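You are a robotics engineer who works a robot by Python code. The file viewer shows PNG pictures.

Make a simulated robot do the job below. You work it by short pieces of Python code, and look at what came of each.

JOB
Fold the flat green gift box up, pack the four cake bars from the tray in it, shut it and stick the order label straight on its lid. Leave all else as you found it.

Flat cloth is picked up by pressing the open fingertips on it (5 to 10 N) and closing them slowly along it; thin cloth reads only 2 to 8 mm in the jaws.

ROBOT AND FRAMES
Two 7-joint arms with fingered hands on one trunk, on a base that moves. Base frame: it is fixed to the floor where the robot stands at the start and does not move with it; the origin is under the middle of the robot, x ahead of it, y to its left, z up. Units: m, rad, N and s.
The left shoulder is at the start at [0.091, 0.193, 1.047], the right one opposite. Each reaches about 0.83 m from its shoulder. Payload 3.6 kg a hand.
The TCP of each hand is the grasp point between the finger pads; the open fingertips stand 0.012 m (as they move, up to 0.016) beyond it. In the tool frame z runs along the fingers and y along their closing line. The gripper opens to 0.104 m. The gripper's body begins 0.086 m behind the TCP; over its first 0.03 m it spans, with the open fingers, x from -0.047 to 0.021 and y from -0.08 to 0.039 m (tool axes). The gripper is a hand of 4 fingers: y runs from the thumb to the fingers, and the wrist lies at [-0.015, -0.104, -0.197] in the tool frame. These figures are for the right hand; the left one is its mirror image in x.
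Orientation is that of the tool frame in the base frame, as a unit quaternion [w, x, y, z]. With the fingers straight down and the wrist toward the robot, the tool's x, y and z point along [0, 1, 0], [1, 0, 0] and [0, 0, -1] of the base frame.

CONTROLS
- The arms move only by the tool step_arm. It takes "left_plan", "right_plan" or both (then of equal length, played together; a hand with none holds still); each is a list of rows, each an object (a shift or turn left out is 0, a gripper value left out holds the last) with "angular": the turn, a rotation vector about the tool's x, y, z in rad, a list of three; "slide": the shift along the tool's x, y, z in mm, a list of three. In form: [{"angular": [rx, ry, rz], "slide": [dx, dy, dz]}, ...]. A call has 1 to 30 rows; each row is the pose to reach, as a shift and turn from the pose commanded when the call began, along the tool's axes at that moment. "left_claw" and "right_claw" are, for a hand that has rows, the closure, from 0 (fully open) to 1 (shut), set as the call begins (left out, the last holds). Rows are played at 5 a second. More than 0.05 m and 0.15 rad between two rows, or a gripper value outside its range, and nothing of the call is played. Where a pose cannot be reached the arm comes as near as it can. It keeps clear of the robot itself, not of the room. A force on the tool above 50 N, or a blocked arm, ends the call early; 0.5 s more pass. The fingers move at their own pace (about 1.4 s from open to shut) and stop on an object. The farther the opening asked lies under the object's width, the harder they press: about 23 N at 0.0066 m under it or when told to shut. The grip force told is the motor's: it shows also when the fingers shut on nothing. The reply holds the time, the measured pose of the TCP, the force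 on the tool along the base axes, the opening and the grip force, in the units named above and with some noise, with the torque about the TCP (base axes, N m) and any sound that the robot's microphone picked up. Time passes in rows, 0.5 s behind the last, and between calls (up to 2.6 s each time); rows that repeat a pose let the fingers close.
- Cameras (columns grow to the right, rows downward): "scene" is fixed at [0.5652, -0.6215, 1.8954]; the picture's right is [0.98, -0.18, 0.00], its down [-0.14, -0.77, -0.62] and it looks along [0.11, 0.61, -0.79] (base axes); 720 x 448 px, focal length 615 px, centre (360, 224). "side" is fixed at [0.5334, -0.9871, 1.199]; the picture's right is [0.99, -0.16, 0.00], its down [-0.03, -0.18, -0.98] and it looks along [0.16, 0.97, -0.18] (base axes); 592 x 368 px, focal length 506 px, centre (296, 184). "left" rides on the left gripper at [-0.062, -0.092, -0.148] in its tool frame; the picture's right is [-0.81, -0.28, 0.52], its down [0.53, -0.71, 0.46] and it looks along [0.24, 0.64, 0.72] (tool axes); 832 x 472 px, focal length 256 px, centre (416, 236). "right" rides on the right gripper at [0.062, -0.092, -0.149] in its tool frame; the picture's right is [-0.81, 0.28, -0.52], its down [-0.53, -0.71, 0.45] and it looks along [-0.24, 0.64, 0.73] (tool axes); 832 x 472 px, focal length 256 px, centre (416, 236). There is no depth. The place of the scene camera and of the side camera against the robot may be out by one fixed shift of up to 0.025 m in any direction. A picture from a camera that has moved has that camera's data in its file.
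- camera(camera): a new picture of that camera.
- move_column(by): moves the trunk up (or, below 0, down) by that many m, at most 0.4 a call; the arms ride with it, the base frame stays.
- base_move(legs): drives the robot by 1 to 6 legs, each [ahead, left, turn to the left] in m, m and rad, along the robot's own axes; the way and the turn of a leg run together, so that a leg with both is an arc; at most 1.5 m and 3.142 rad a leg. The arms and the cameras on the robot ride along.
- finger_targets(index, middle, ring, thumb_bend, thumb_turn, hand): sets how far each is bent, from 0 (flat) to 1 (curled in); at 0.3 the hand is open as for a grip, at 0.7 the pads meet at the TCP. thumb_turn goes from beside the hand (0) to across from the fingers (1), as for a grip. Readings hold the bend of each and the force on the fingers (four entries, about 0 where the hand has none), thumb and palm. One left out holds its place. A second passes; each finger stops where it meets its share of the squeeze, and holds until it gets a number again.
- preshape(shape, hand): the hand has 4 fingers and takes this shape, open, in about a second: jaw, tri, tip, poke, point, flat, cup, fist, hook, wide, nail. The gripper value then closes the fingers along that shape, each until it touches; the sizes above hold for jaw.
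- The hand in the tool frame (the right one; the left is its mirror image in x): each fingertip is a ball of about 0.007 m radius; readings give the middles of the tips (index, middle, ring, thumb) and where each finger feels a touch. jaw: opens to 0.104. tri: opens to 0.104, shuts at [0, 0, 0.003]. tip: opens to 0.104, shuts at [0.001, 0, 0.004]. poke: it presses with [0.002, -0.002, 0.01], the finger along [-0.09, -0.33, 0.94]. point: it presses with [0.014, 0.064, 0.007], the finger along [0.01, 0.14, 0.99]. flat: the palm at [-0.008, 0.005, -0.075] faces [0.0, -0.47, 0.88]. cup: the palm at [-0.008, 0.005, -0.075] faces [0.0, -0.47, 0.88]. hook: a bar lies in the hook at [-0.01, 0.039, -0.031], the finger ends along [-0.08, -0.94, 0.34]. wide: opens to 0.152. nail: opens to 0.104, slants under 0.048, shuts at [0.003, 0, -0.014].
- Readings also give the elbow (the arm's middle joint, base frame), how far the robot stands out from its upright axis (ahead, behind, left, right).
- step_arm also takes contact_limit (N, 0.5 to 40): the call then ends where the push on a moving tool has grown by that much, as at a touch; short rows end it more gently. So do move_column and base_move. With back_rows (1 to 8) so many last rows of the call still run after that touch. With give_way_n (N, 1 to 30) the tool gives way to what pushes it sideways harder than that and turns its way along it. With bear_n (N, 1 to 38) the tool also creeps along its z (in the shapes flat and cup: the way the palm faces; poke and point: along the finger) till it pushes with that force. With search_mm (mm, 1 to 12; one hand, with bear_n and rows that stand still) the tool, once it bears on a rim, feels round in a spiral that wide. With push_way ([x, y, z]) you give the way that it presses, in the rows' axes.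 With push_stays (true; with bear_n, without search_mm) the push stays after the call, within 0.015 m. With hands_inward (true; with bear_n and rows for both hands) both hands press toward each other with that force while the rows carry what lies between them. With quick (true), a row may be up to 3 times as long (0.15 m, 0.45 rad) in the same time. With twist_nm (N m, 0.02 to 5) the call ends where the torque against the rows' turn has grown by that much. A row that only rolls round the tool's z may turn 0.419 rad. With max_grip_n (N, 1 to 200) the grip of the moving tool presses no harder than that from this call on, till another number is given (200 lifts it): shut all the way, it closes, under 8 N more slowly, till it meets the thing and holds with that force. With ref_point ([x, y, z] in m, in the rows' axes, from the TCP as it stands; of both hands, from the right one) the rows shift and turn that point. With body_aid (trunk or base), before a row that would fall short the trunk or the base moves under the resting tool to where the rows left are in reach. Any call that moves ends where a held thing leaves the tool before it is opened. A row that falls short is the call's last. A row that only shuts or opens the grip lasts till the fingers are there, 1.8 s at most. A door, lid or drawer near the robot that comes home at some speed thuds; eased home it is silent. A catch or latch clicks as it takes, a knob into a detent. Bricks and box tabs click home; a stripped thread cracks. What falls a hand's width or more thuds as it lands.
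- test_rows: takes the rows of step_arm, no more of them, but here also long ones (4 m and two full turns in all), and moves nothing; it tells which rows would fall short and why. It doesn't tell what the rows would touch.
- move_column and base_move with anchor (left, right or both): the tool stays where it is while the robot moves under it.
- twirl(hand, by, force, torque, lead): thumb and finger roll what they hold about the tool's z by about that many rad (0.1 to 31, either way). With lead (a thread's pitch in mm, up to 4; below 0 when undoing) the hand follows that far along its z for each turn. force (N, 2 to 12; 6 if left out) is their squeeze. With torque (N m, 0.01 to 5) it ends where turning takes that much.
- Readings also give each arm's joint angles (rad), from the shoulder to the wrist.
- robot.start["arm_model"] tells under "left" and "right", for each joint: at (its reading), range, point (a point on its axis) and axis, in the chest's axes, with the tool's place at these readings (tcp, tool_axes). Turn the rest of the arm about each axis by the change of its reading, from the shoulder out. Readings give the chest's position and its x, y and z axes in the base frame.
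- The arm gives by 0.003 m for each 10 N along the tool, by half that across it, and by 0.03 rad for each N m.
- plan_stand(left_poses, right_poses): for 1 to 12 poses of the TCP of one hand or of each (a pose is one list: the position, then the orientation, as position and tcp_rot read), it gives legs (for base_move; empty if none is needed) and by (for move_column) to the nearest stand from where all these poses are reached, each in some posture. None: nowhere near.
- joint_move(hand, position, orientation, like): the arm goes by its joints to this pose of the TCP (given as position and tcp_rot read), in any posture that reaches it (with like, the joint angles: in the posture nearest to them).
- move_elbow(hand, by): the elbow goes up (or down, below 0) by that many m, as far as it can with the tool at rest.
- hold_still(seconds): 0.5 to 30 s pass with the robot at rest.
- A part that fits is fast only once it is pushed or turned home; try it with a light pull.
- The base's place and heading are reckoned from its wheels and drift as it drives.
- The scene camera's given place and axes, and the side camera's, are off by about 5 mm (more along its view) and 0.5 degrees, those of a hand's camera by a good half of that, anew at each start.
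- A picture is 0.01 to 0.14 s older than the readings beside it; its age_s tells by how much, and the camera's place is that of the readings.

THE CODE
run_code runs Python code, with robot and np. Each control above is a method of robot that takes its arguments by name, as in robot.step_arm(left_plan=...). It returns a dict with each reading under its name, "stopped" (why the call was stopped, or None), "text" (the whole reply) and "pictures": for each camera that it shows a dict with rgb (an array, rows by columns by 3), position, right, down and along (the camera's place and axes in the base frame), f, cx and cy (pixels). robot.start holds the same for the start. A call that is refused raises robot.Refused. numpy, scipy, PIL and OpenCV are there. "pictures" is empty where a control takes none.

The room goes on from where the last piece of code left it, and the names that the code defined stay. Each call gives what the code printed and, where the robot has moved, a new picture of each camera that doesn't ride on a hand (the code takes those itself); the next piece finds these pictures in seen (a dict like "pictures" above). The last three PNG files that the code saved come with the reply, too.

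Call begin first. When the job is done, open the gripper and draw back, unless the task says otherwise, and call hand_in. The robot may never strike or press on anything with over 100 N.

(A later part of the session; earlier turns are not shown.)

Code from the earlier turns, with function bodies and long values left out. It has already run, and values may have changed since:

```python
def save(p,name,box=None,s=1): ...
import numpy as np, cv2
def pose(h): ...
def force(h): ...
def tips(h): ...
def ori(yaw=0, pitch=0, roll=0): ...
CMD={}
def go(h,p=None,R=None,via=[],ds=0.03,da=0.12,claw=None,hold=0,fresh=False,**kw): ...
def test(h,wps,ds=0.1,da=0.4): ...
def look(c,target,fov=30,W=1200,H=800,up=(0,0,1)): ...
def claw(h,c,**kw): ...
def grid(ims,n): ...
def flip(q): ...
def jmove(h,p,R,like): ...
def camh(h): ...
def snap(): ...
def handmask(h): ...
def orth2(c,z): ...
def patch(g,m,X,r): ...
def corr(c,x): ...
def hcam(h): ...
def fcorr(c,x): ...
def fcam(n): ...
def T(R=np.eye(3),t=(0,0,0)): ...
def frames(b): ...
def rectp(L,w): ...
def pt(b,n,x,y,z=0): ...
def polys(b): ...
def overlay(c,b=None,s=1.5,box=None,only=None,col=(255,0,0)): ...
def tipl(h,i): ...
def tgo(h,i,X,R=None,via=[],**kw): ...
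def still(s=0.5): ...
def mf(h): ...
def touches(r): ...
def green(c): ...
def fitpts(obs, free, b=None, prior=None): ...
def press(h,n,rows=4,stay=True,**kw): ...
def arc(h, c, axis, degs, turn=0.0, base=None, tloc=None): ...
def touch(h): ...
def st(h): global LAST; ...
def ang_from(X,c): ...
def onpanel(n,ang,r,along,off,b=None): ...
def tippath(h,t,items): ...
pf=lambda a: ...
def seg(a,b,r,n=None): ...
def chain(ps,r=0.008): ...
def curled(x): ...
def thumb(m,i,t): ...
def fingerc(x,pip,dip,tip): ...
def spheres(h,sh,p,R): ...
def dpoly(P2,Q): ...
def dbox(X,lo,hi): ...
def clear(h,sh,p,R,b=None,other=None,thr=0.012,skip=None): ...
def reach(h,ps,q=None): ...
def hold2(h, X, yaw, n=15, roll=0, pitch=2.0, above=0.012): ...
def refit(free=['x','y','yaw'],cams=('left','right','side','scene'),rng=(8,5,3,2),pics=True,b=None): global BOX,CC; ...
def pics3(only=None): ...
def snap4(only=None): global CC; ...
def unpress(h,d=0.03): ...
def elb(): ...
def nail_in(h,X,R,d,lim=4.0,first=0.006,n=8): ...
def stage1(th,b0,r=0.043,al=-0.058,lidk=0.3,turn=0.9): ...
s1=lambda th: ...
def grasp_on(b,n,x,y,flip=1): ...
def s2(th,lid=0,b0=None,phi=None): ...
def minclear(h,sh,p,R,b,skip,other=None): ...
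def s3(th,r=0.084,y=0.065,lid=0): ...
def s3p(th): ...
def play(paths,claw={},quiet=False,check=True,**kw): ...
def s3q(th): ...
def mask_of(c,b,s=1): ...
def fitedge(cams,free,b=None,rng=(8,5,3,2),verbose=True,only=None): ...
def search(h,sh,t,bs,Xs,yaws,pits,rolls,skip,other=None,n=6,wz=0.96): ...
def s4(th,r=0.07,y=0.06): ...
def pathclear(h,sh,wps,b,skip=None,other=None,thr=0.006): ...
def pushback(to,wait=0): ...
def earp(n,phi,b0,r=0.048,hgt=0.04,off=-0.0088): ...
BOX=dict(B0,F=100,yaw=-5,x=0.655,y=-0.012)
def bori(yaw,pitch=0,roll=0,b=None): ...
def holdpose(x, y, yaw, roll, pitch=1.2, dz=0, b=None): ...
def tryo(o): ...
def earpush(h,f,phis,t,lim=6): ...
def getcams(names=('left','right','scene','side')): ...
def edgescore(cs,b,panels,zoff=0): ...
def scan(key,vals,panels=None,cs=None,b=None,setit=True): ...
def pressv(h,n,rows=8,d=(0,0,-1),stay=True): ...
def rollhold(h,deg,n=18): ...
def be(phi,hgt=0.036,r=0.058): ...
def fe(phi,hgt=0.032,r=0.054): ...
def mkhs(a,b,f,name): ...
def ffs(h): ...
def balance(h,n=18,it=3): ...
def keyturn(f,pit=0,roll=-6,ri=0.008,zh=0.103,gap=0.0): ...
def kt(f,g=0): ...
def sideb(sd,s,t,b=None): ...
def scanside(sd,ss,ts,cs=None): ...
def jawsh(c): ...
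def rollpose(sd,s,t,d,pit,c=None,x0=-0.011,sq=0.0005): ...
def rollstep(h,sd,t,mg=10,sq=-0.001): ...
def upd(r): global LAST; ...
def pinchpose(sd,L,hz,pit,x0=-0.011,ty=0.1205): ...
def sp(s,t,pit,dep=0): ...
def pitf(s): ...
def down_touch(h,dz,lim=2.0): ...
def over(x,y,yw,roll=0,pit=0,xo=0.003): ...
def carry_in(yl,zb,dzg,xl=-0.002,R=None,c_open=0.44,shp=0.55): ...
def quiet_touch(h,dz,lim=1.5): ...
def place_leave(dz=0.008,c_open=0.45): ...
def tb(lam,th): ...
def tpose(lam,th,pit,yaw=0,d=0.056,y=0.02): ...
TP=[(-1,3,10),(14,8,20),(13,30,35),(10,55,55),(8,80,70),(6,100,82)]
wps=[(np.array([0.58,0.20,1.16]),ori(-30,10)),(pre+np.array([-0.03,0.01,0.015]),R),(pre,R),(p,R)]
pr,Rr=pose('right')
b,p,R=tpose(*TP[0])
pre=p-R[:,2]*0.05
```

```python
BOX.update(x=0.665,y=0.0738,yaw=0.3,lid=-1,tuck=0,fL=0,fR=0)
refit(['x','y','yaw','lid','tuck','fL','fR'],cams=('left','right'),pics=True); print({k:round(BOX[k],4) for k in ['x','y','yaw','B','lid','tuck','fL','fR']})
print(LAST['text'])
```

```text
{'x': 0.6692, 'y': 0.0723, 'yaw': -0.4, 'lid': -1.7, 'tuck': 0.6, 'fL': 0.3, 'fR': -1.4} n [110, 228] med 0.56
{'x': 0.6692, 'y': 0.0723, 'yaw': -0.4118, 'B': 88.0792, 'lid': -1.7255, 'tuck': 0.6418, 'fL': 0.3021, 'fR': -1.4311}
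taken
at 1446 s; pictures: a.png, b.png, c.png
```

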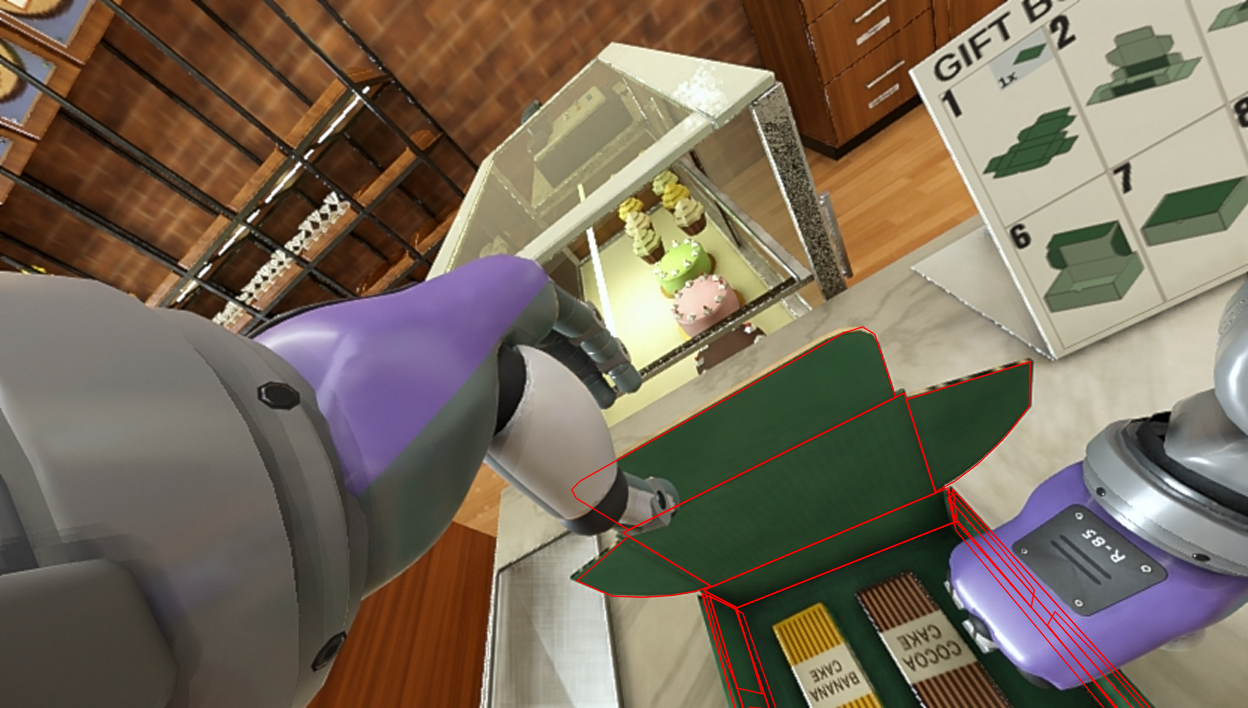

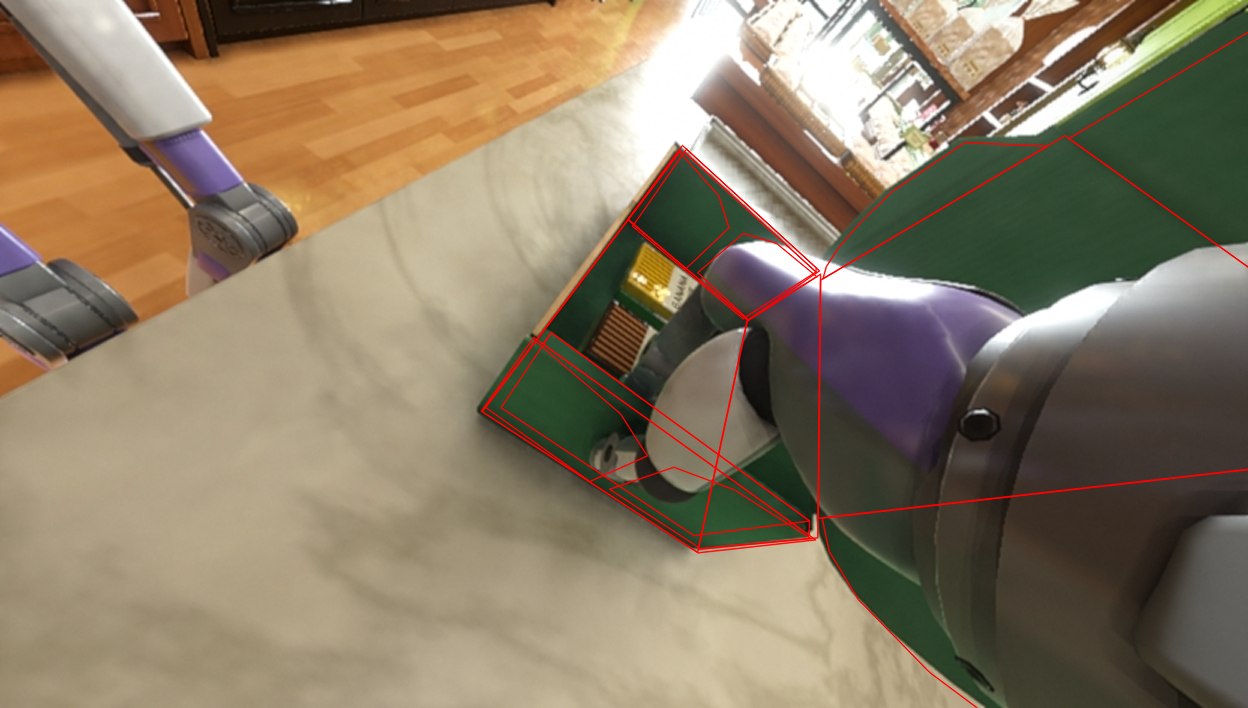

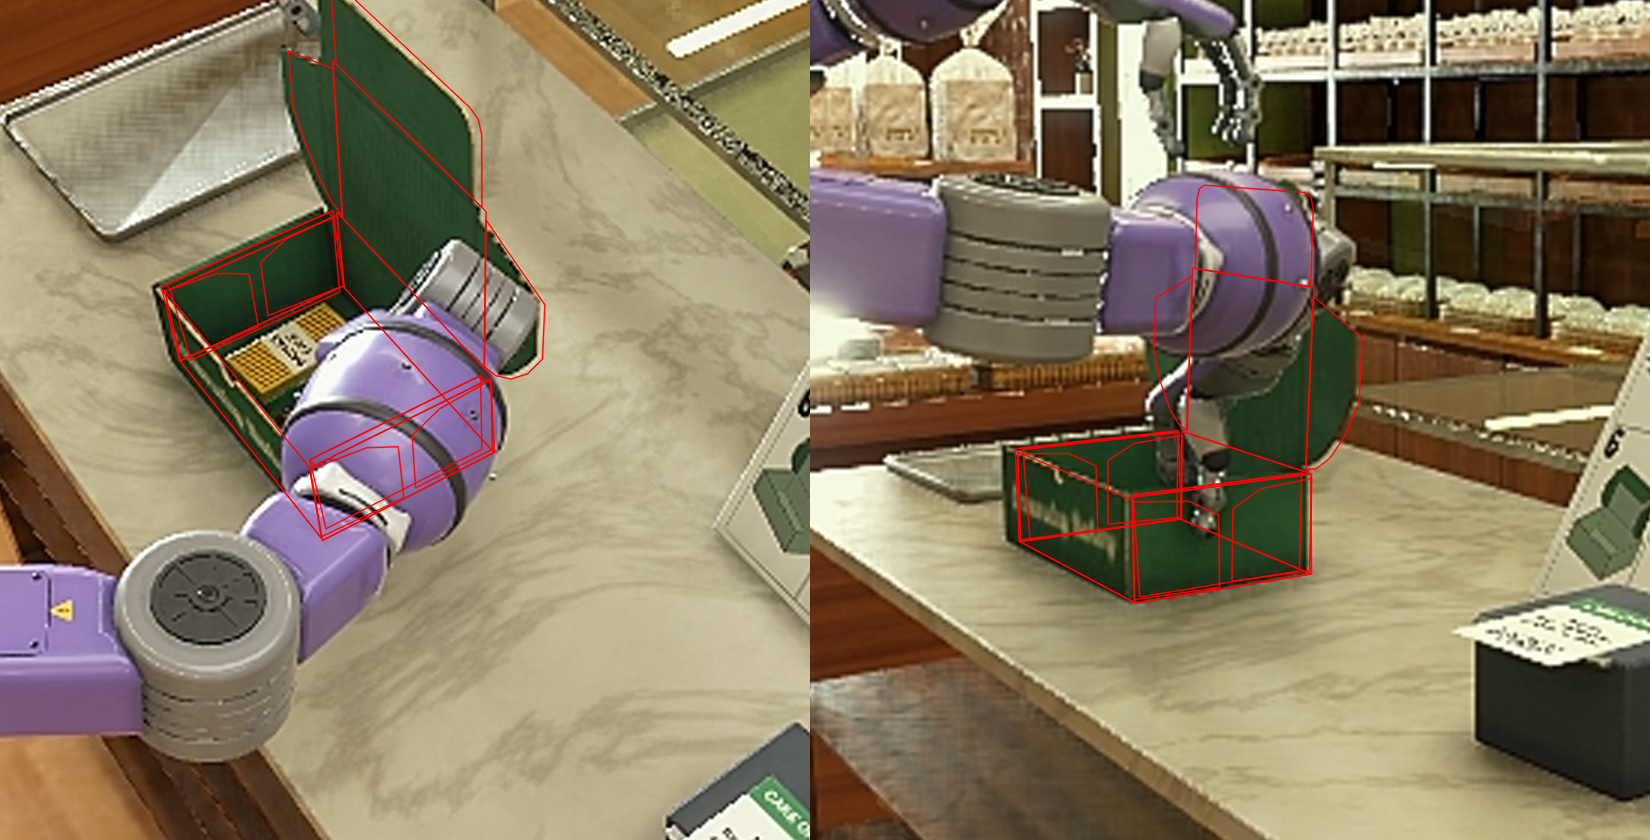

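```python
BOX.update(x=0.666,y=0.0735,yaw=0.2,lid=-1.5,tuck=1,fL=0,fR=0)
b,p,R=tpose(-1.5,1,10)
print(np.round(p,4))
go('left',p,R,ds=0.015,contact_limit=3)
st('left')
claw('left',1.0,max_grip_n=22)
st('left'); print(tips('left'))
c=hcam('left'); save(look(c,p,40),'a.png')
save(look(fcam('side'),p+np.array([0,0,-0.05]),22),'b.png')
```

```text
[0.7523 0.0938 1.1181]
  > left joints allow a turn about the tool's z of: [1.571, -1.222]
left p [0.7495 0.0946 1.1178] z [ 0.17  0.   -0.99] y [0.99 0.   0.17] F [ 0.3  0.1 -0.1] open 0.0466 ff [0.0, 0.1, 0.0, 0.0, 0.1, 0.0]
left F [0.49 0.07 0.23] idx [0.78   0.0885 1.1197] thb [0.7193 0.0943 1.1098] ff [0.0, 0.1, 0.0, 0.0, 0.0, 0.0] None []
left F [-0.55  0.03  0.16] idx [0.7559 0.0898 1.1154] thb [0.7429 0.0949 1.1134] ff [9.9, 8.8, 3.7, 0.0, 22.7, 0.1] left_touch: [[-0.005, 0.0013, 0.0017], [0.0092, 0.0006, 0.0049], [0.0269, 0.0017, -0.0004], [-0.0001, -0.0013, 0.0046]] []
[[0.7559 0.0898 1.1154]
 [0.7562 0.1039 1.1141]
 [0.7563 0.1216 1.117 ]
 [0.7429 0.0949 1.1134]]
at 1452 s; pictures: scene, side, a.png, b.png
```

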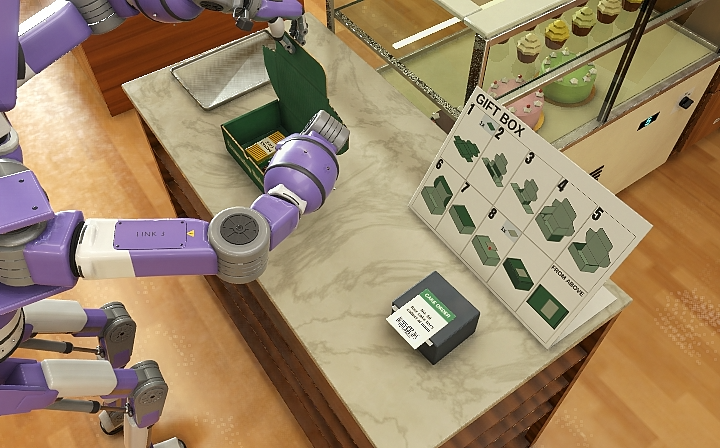

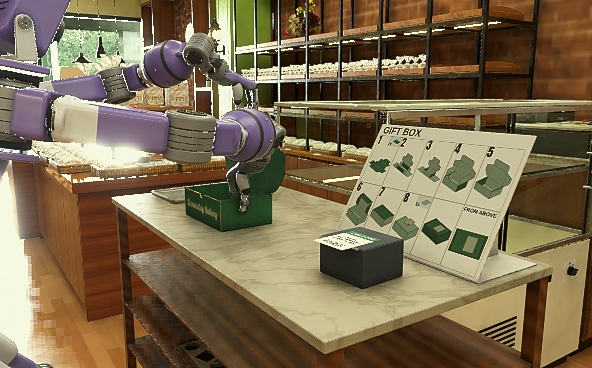

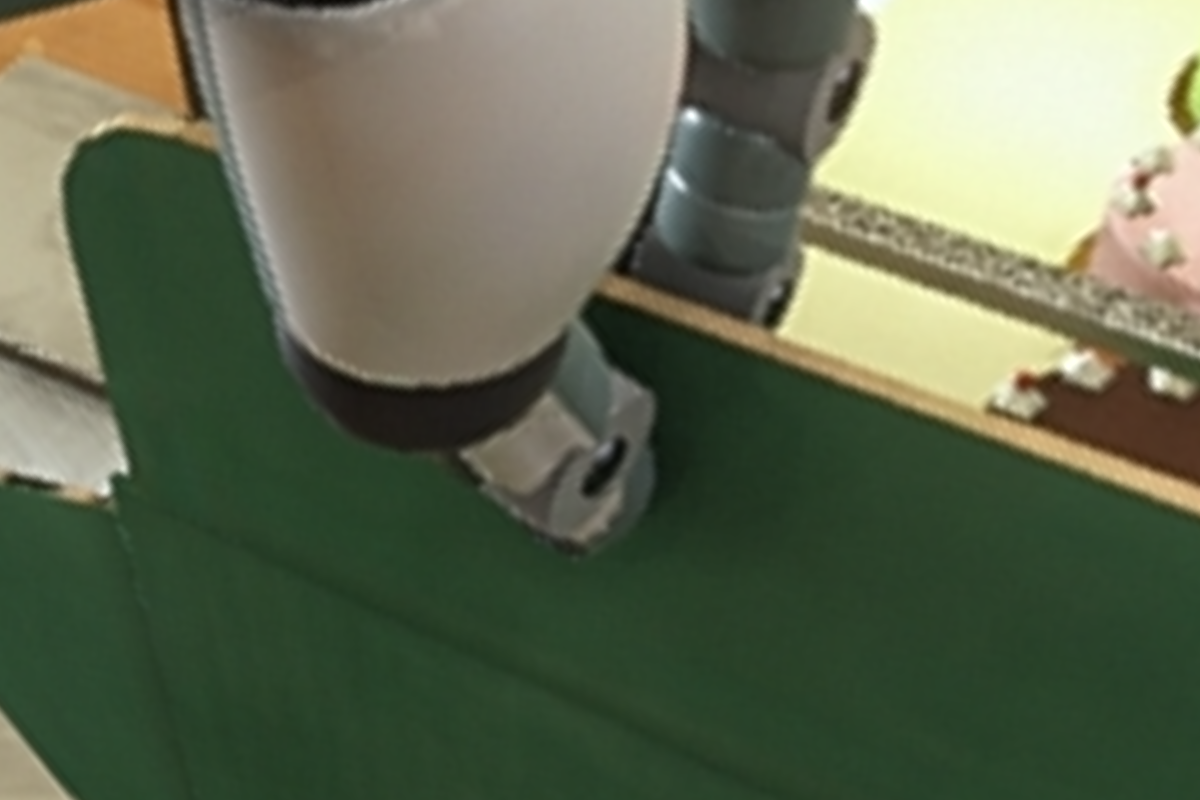

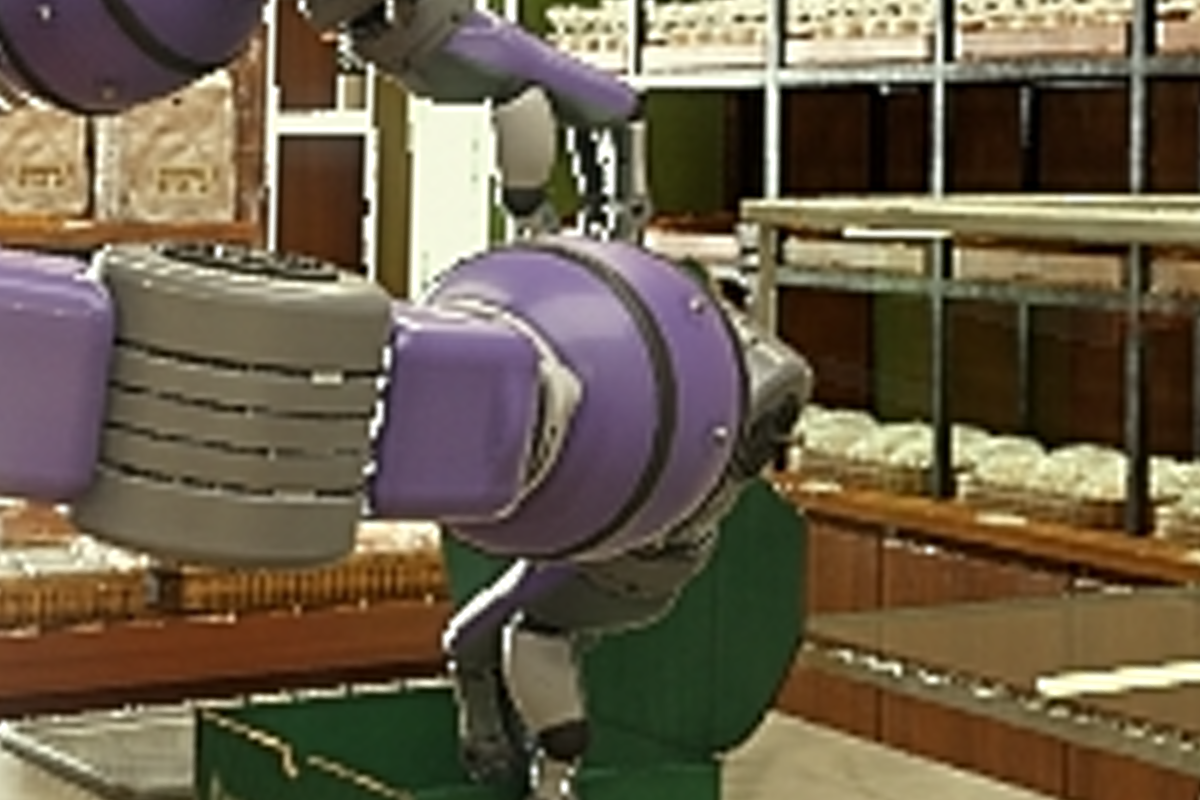

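```python
def tpath(a,b_,n):
    return [tpose(*(np.array(a)+(np.array(b_)-np.array(a))*k/n))[1:] for k in range(1,n+1)]
def tstep(a,b_,n=4,lim=12):
    w=tpath(a,b_,n)
    go('left',w[-1][0],w[-1][1],via=w[:-1],ds=0.01,da=0.06,hold=2,contact_limit=lim)
    print(b_, 'p',np.round(pose('left')[0],4),'FL',np.round(force('left'),2),'FR',np.round(force('right'),2),ffs('left'),LAST['stopped'])
tstep((-1.5,1,10),(6,8,22))
tstep((6,8,22),(10,18,35))
tstep((10,18,35),(11,32,48))
print(LAST['text'])
b=tb(11,32); 
cs=getcams()
save(look(cs['left'] if isinstance(cs,dict) else cs[0],pose('left')[0],80),'a.png')
save(look(fcam('scene'),pose('left')[0]+np.array([0,0,-0.08]),28),'b.png')
```

```text
> left joints allow a turn about the tool's z of: [2.269, -1.92]
left p [0.7175 0.0938 1.1167] z [ 0.38  0.   -0.93] y [ 0.93 -0.    0.38] F [ 0.2  0.8 -1. ] open 0.0001 ff [8.6, 10.5, 3.9, 0.1, 22.7, 0.0]
(6, 8, 22) p [0.7175 0.0938 1.1167] FL [ 0.15  0.81 -1.  ] FR [-0.1  1.7  4.1] [ 8.6 10.5  3.9  0.1 22.7  0. ] None
  > left joints allow a turn about the tool's z of: [4.014, -1.745]
left p [0.6945 0.0928 1.1128] z [ 0.58 -0.   -0.82] y [ 0.82 -0.01  0.58] F [-0.5 -0.6  2.2] open 0.0001 ff [9.7, 11.7, 3.7, 0.1, 24.2, 0.1]
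(10, 18, 35) p [0.6945 0.0928 1.1128] FL [-0.52 -0.64  2.2 ] FR [1.1  0.48 3.5 ] [ 9.7 11.7  3.7  0.1 24.2  0.1] None
  > left joints allow a turn about the tool's z of: [1.396, -0.524]
left p [0.6785 0.0934 1.107 ] z [ 0.74 -0.   -0.67] y [ 0.67 -0.    0.74] F [-1.5 -0.2  8.9] open 0.0001 ff [10.7, 12.3, 4.5, 0.1, 25.8, 0.0]
(11, 32, 48) p [0.6785 0.0934 1.107 ] FL [-1.52 -0.19  8.9 ] FR [1.18 2.1  3.6 ] [10.7 12.3  4.5  0.1 25.8  0. ] None
time: 1457.5
left_position: [0.5584, 0.4136, 1.107]
left_tcp_rot: [0.222, 0.494, 0.768, 0.342]
left_wrist_force: [-1.3, -0.8, 8.9]
left_mean force: [-2.19, -0.02, 8.11]
left_ft_torque: [0.09, 0.14, -0.14]
left_opening: 0.0001
left_gripper_force: 22.4
left_shape: jaw
left_bend: [0.7, 0.7, 0.7, 0.7, 1.0]
left_finger forces: [10.7, 12.3, 4.5, 0.1, 25.8, 0.0]
left_fingertips: [[-0.0056, 0.0054, 0.004], [0.0109, 0.0051, 0.0036], [0.0285, 0.0073, 0.0014], [0.0004, -0.0065, 0.0033]]
left_touch: [[-0.0054, 0.0018, 0.0025], [0.0111, 0.0015, 0.003], [0.0272, 0.002, -0.0011], [-0.0004, -0.0021, 0.0054]]
left_joint angles: [2.1, 0.529, -1.569, 2.115, 0.108, -1.59, 1.574]
left_elbow: [0.2128, 0.5924, 1.1586]
right_position: [0.5848, 0.2903, 0.894]
right_tcp_rot: [0.0, -0.25, 0.968, -0.002]
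right_wrist_force: [0.2, 2.4, 3.6]
right_mean force: [0.96, 2.31, 4.05]
right_still pressing with: 4
right_ft_torque: [-0.01, -0.01, 0.02]
right_opening: 0.0002
right_gripper_force: 14.2
right_shape: jaw
right_bend: [0.69, 0.71, 0.71, 0.63, 1.0]
right_finger forces: [11.3, 3.5, 2.8, 0.1, 15.2, 0.0]
right_fingertips: [[0.007, 0.0034, 0.0035], [-0.0101, 0.0034, 0.0037], [-0.0272, 0.0015, 0.0003], [0.0006, -0.016, 0.0035]]
right_touch: [[0.0072, -0.0012, 0.0039], [-0.0106, -0.002, 0.0046], [-0.0268, -0.0037, -0.0006], [0.0, -0.0107, 0.0024]]
right_joint angles: [1.883, 0.595, -1.433, 1.213, 1.99, -1.239, -1.152]
right_elbow: [0.4751, -0.0253, 1.1028]
left joints allow a turn about the tool's z of: [1.396, -0.524]
trunk travel left (down, up): [-0.389, 0.147]
robot x, y, heading: [0.0256, 0.1483, 0.426]
stands out: [0.645, 0.262, 0.383, 0.413]
chest position: [0.0711, 0.1701, 1.1652]
chest axes: [[0.7971, 0.3577, -0.4865], [-0.4095, 0.9123, -0.0003], [0.4437, 0.1995, 0.8737]]
at 1458 s; pictures: scene, side, a.png, b.png
```

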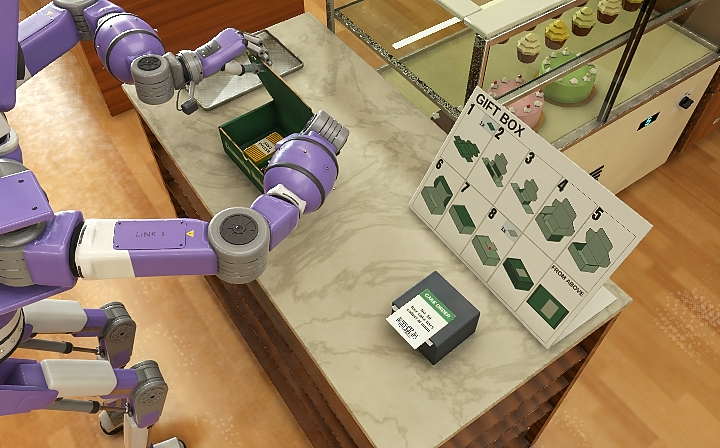

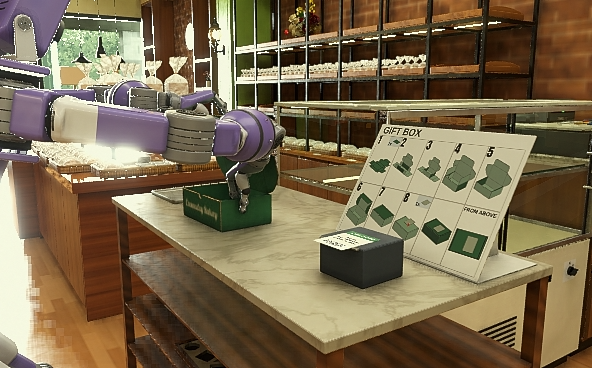

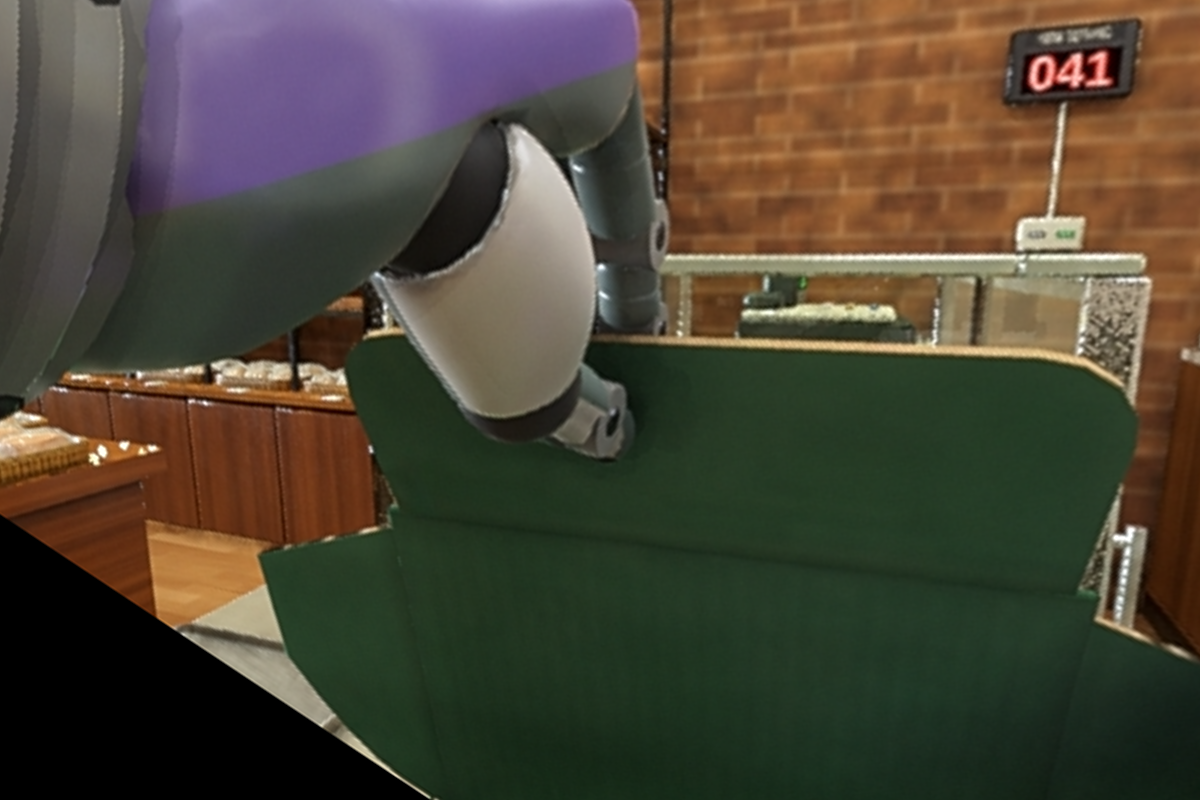

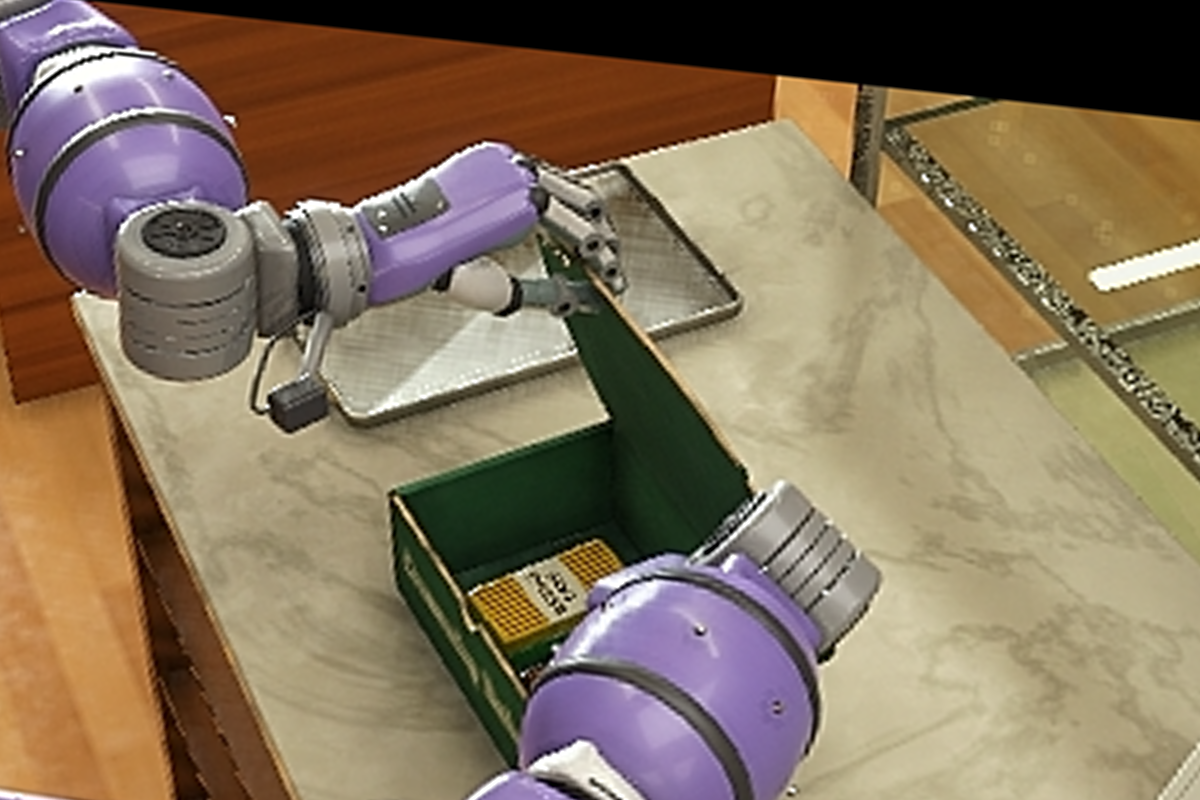

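```python
BOX.update(lid=12,tuck=26,yaw=3,x=0.661)
refit(['x','y','yaw','lid','tuck'],pics=True); print({k:round(BOX[k],4) for k in ['x','y','yaw','B','lid','tuck','fL','fR']})
```

```text
{'x': 0.6634, 'y': 0.0737, 'yaw': 1.0, 'lid': 17.1, 'tuck': 4.6} n [40, 170, 305, 137] med 0.73
{'x': 0.6634, 'y': 0.0737, 'yaw': 0.9582, 'B': 88.0792, 'lid': 17.13, 'tuck': 4.5934, 'fL': 0, 'fR': 0}
at 1458 s; pictures: a.png, b.png, c.png
```

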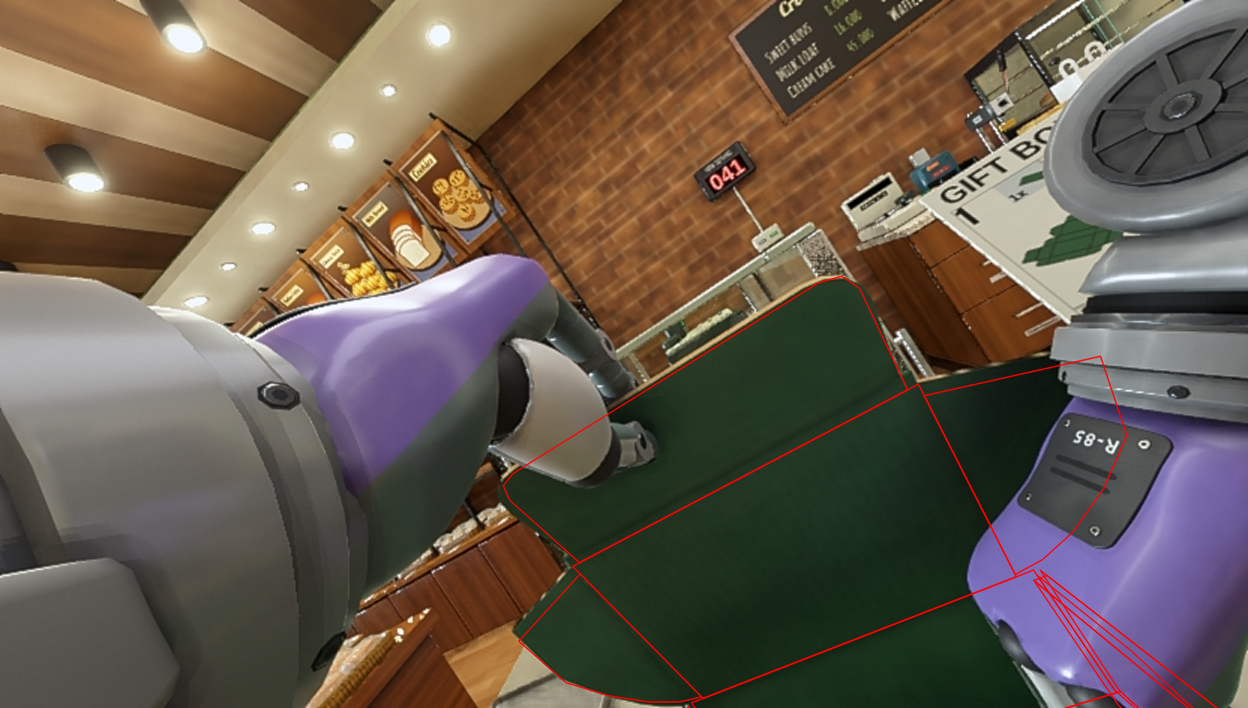

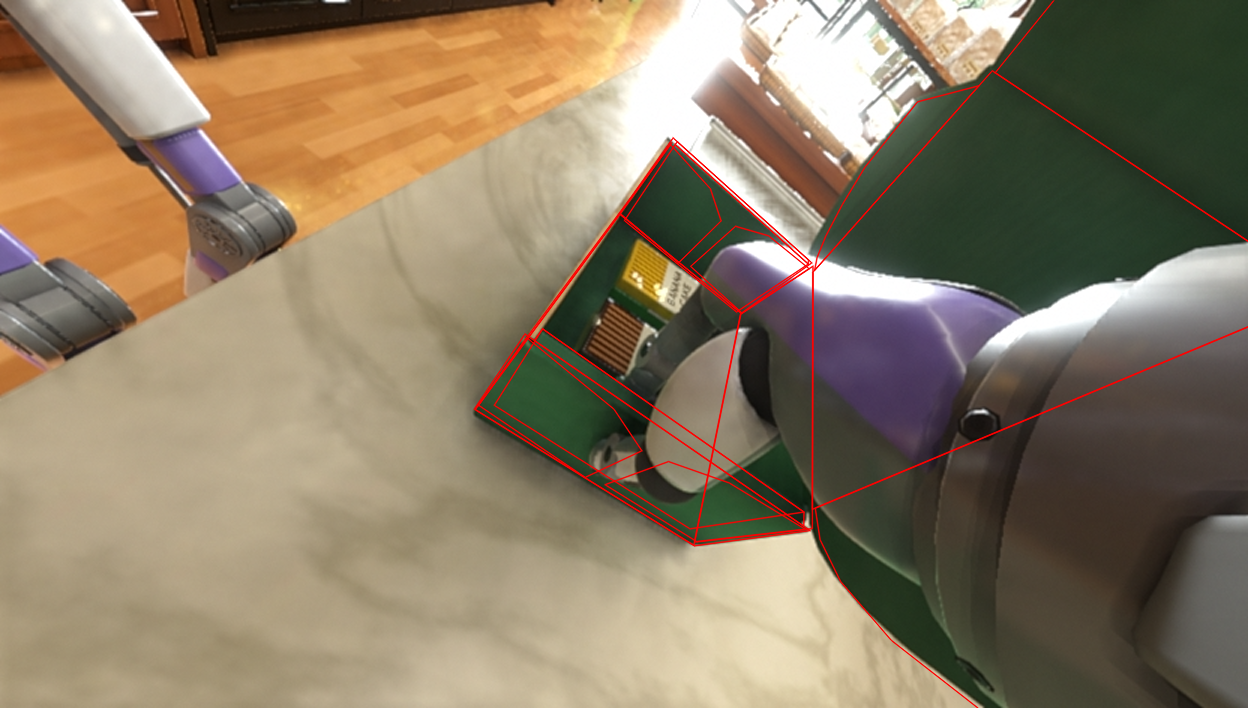

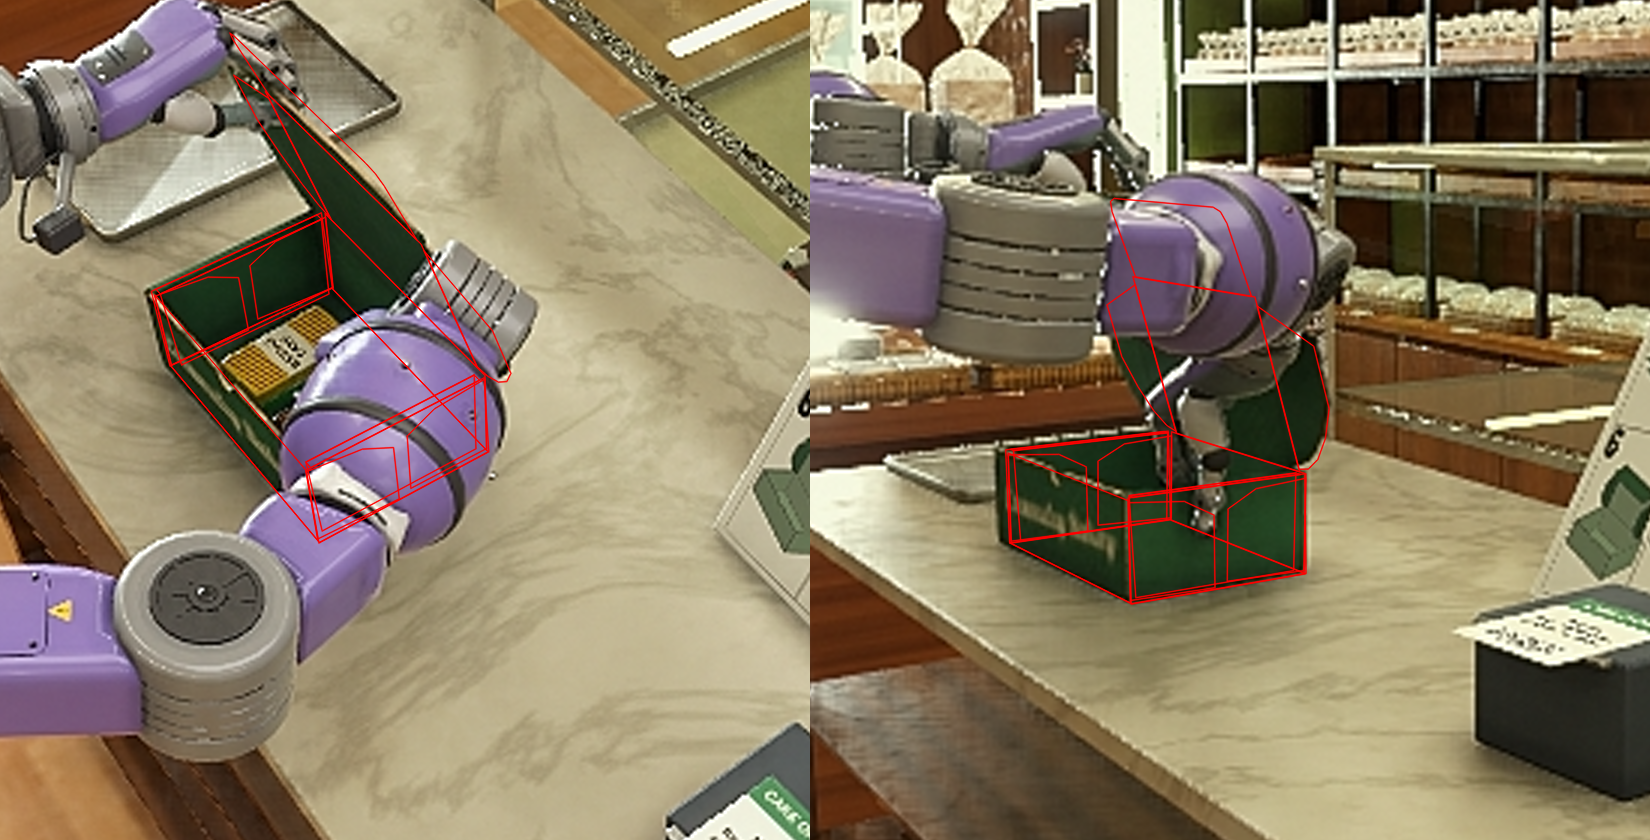

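```python
BOX.update(lid=15,tuck=13)
tstep((11,32,48),(11,45,55),n=3,lim=8)
tstep((11,45,55),(10,60,63),n=3,lim=8)
elb()
BOX.update(lid=10,tuck=56)
snap4()
```

```text
!! off target left 0.0106 0.011
  > left joints allow a turn about the tool's z of: [1.745, -0.524]
left p [0.6636 0.0929 1.1012] z [ 0.82  0.01 -0.57] y [0.57 0.   0.82] F [-4.3 -0.7 12.6] open 0.0001 ff [10.5, 13.6, 4.8, 0.0, 25.0, 0.0]
(11, 45, 55) p [0.6636 0.0929 1.1012] FL [-4.27 -0.68 12.6 ] FR [3.09 2.65 4.2 ] [10.5 13.6  4.8  0.  25.   0. ] None
  > left joints allow a turn about the tool's z of: [1.92, -1.745]
left p [0.6662 0.0932 1.0767] z [ 0.89  0.02 -0.45] y [0.45 0.01 0.89] F [-2.4 -1.1  7.9] open 0.0001 ff [9.1, 15.4, 2.7, 0.0, 20.2, 0.1]
(10, 60, 63) p [0.6662 0.0932 1.0767] FL [-2.38 -1.11  7.9 ] FR [0.71 0.11 2.6 ] [ 9.1 15.4  2.7  0.  20.2  0.1] None
elbows [0.441 0.39  1.124] [ 0.423 -0.269  1.106]
at 1461 s; pictures: scene, side, a.png, b.png, c.png
```

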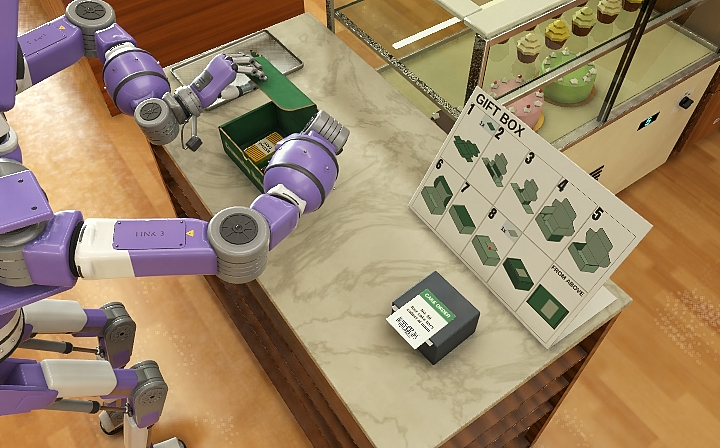

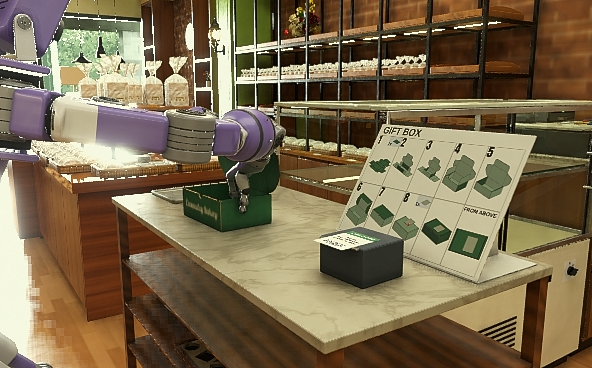

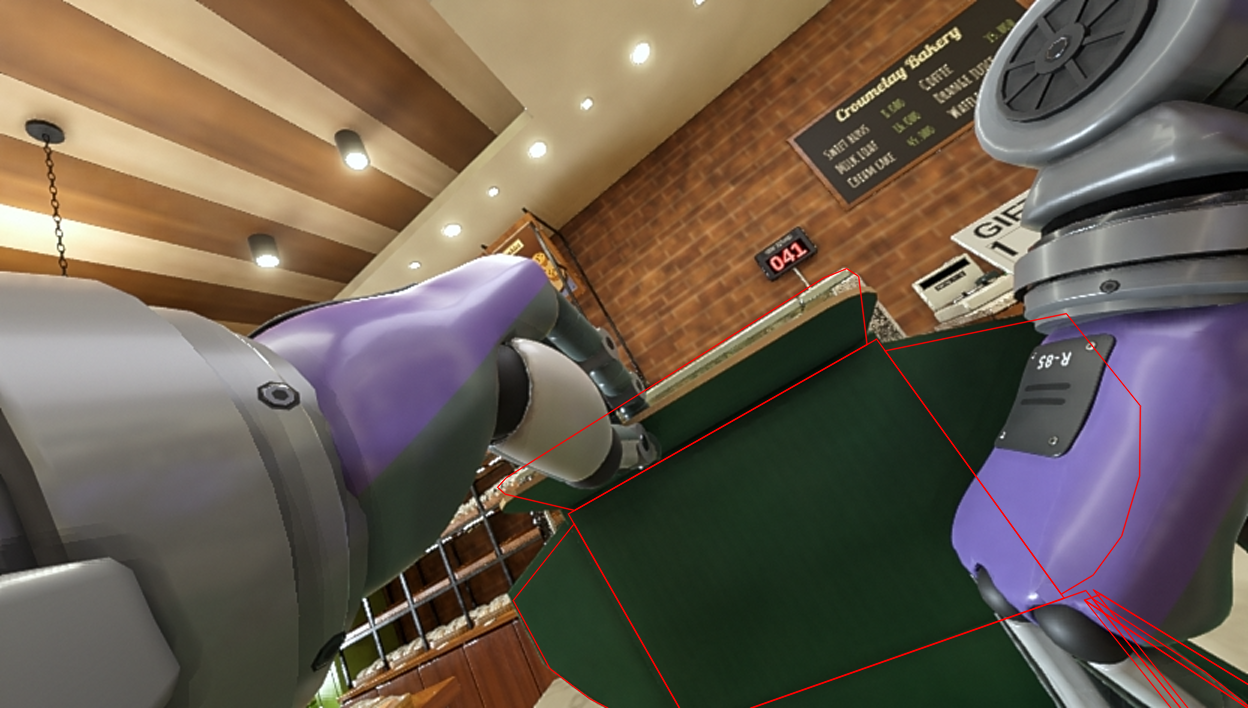

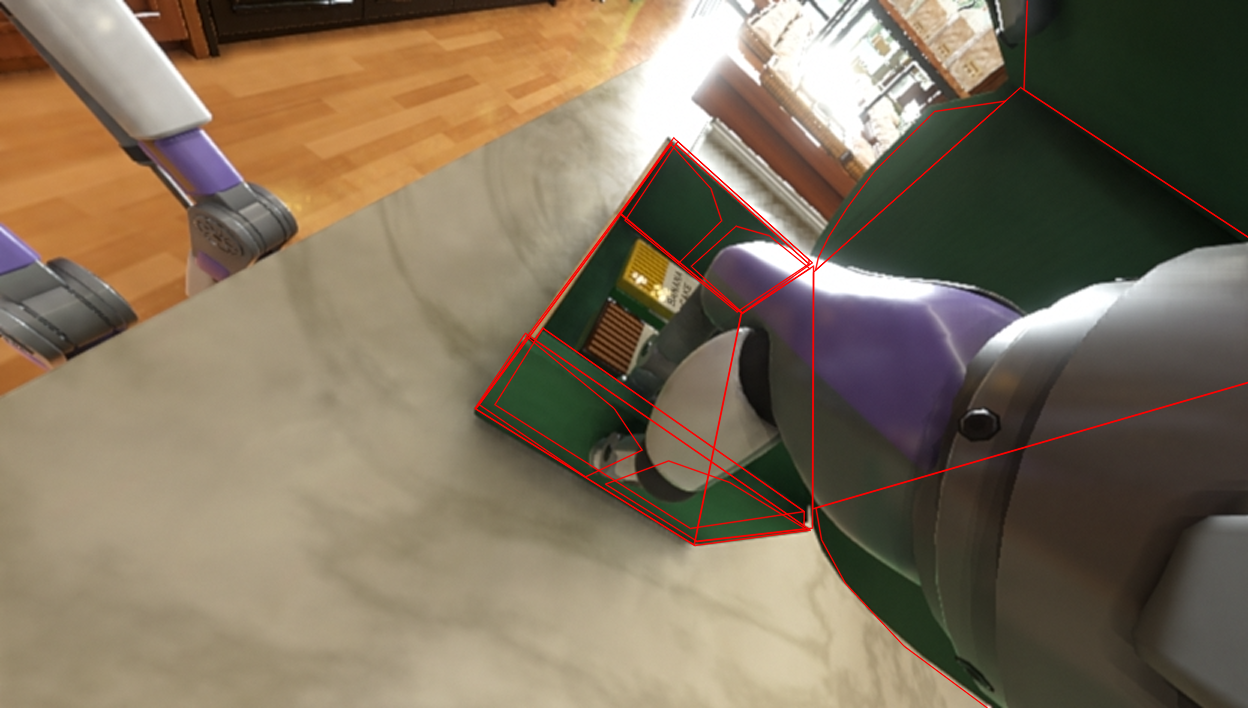

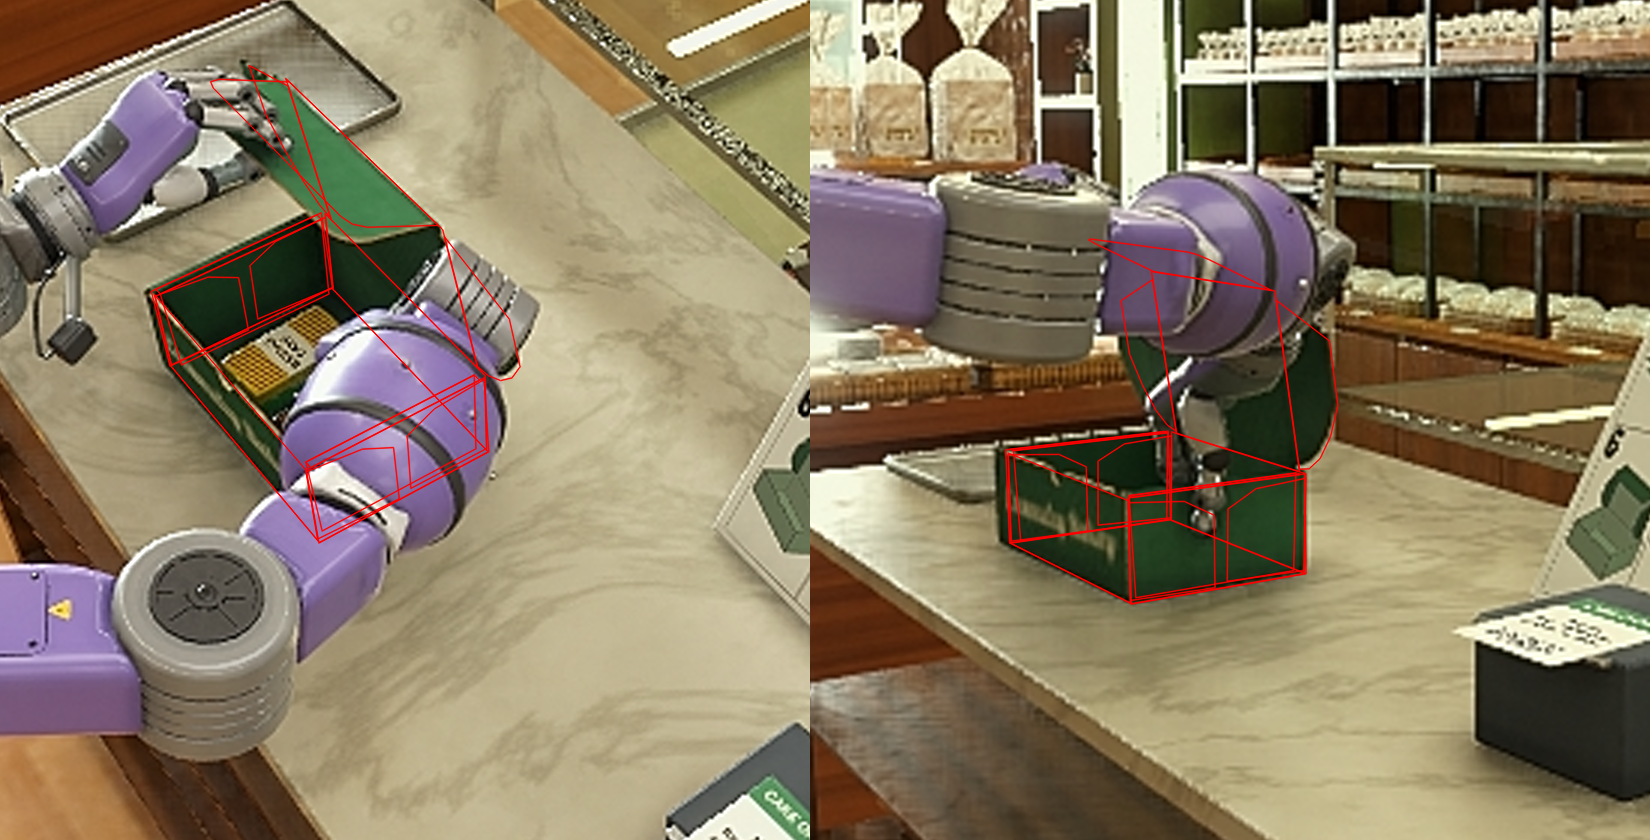

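```python
BOX.update(lid=10,tuck=65)
refit(['x','y','yaw','lid','tuck'],pics=False); 
cur=(BOX['lid'],BOX['tuck'])
print(tpose(cur[0],cur[1],63)[1],pose('left')[0],CMD['left'][0] if isinstance(CMD['left'],(tuple,list)) else CMD['left'])
print(LAST['text'][:200])
print(test('left',tpath((10,60,63),(8,80,75),3)+tpath((8,80,75),(6,100,86),3)))
```

```text
{'x': 0.6629, 'y': 0.0729, 'yaw': 1.2, 'lid': 10.5, 'tuck': 65.7} n [47, 167, 311, 203] med 0.62
[0.6609 0.0929 1.0744] [0.6662 0.0932 1.0767] [0.6647 0.0937 1.0803]
taken
every row is in reach
left fingertips at the last pose, as now bent (base frame): [[0.561, 0.408, 1.042], [0.553, 0.424, 1.042], [0.543, 0.437, 1.042], [0.558, 0.412, 1.029]]
at 1461 s; pictures: scene, side
```

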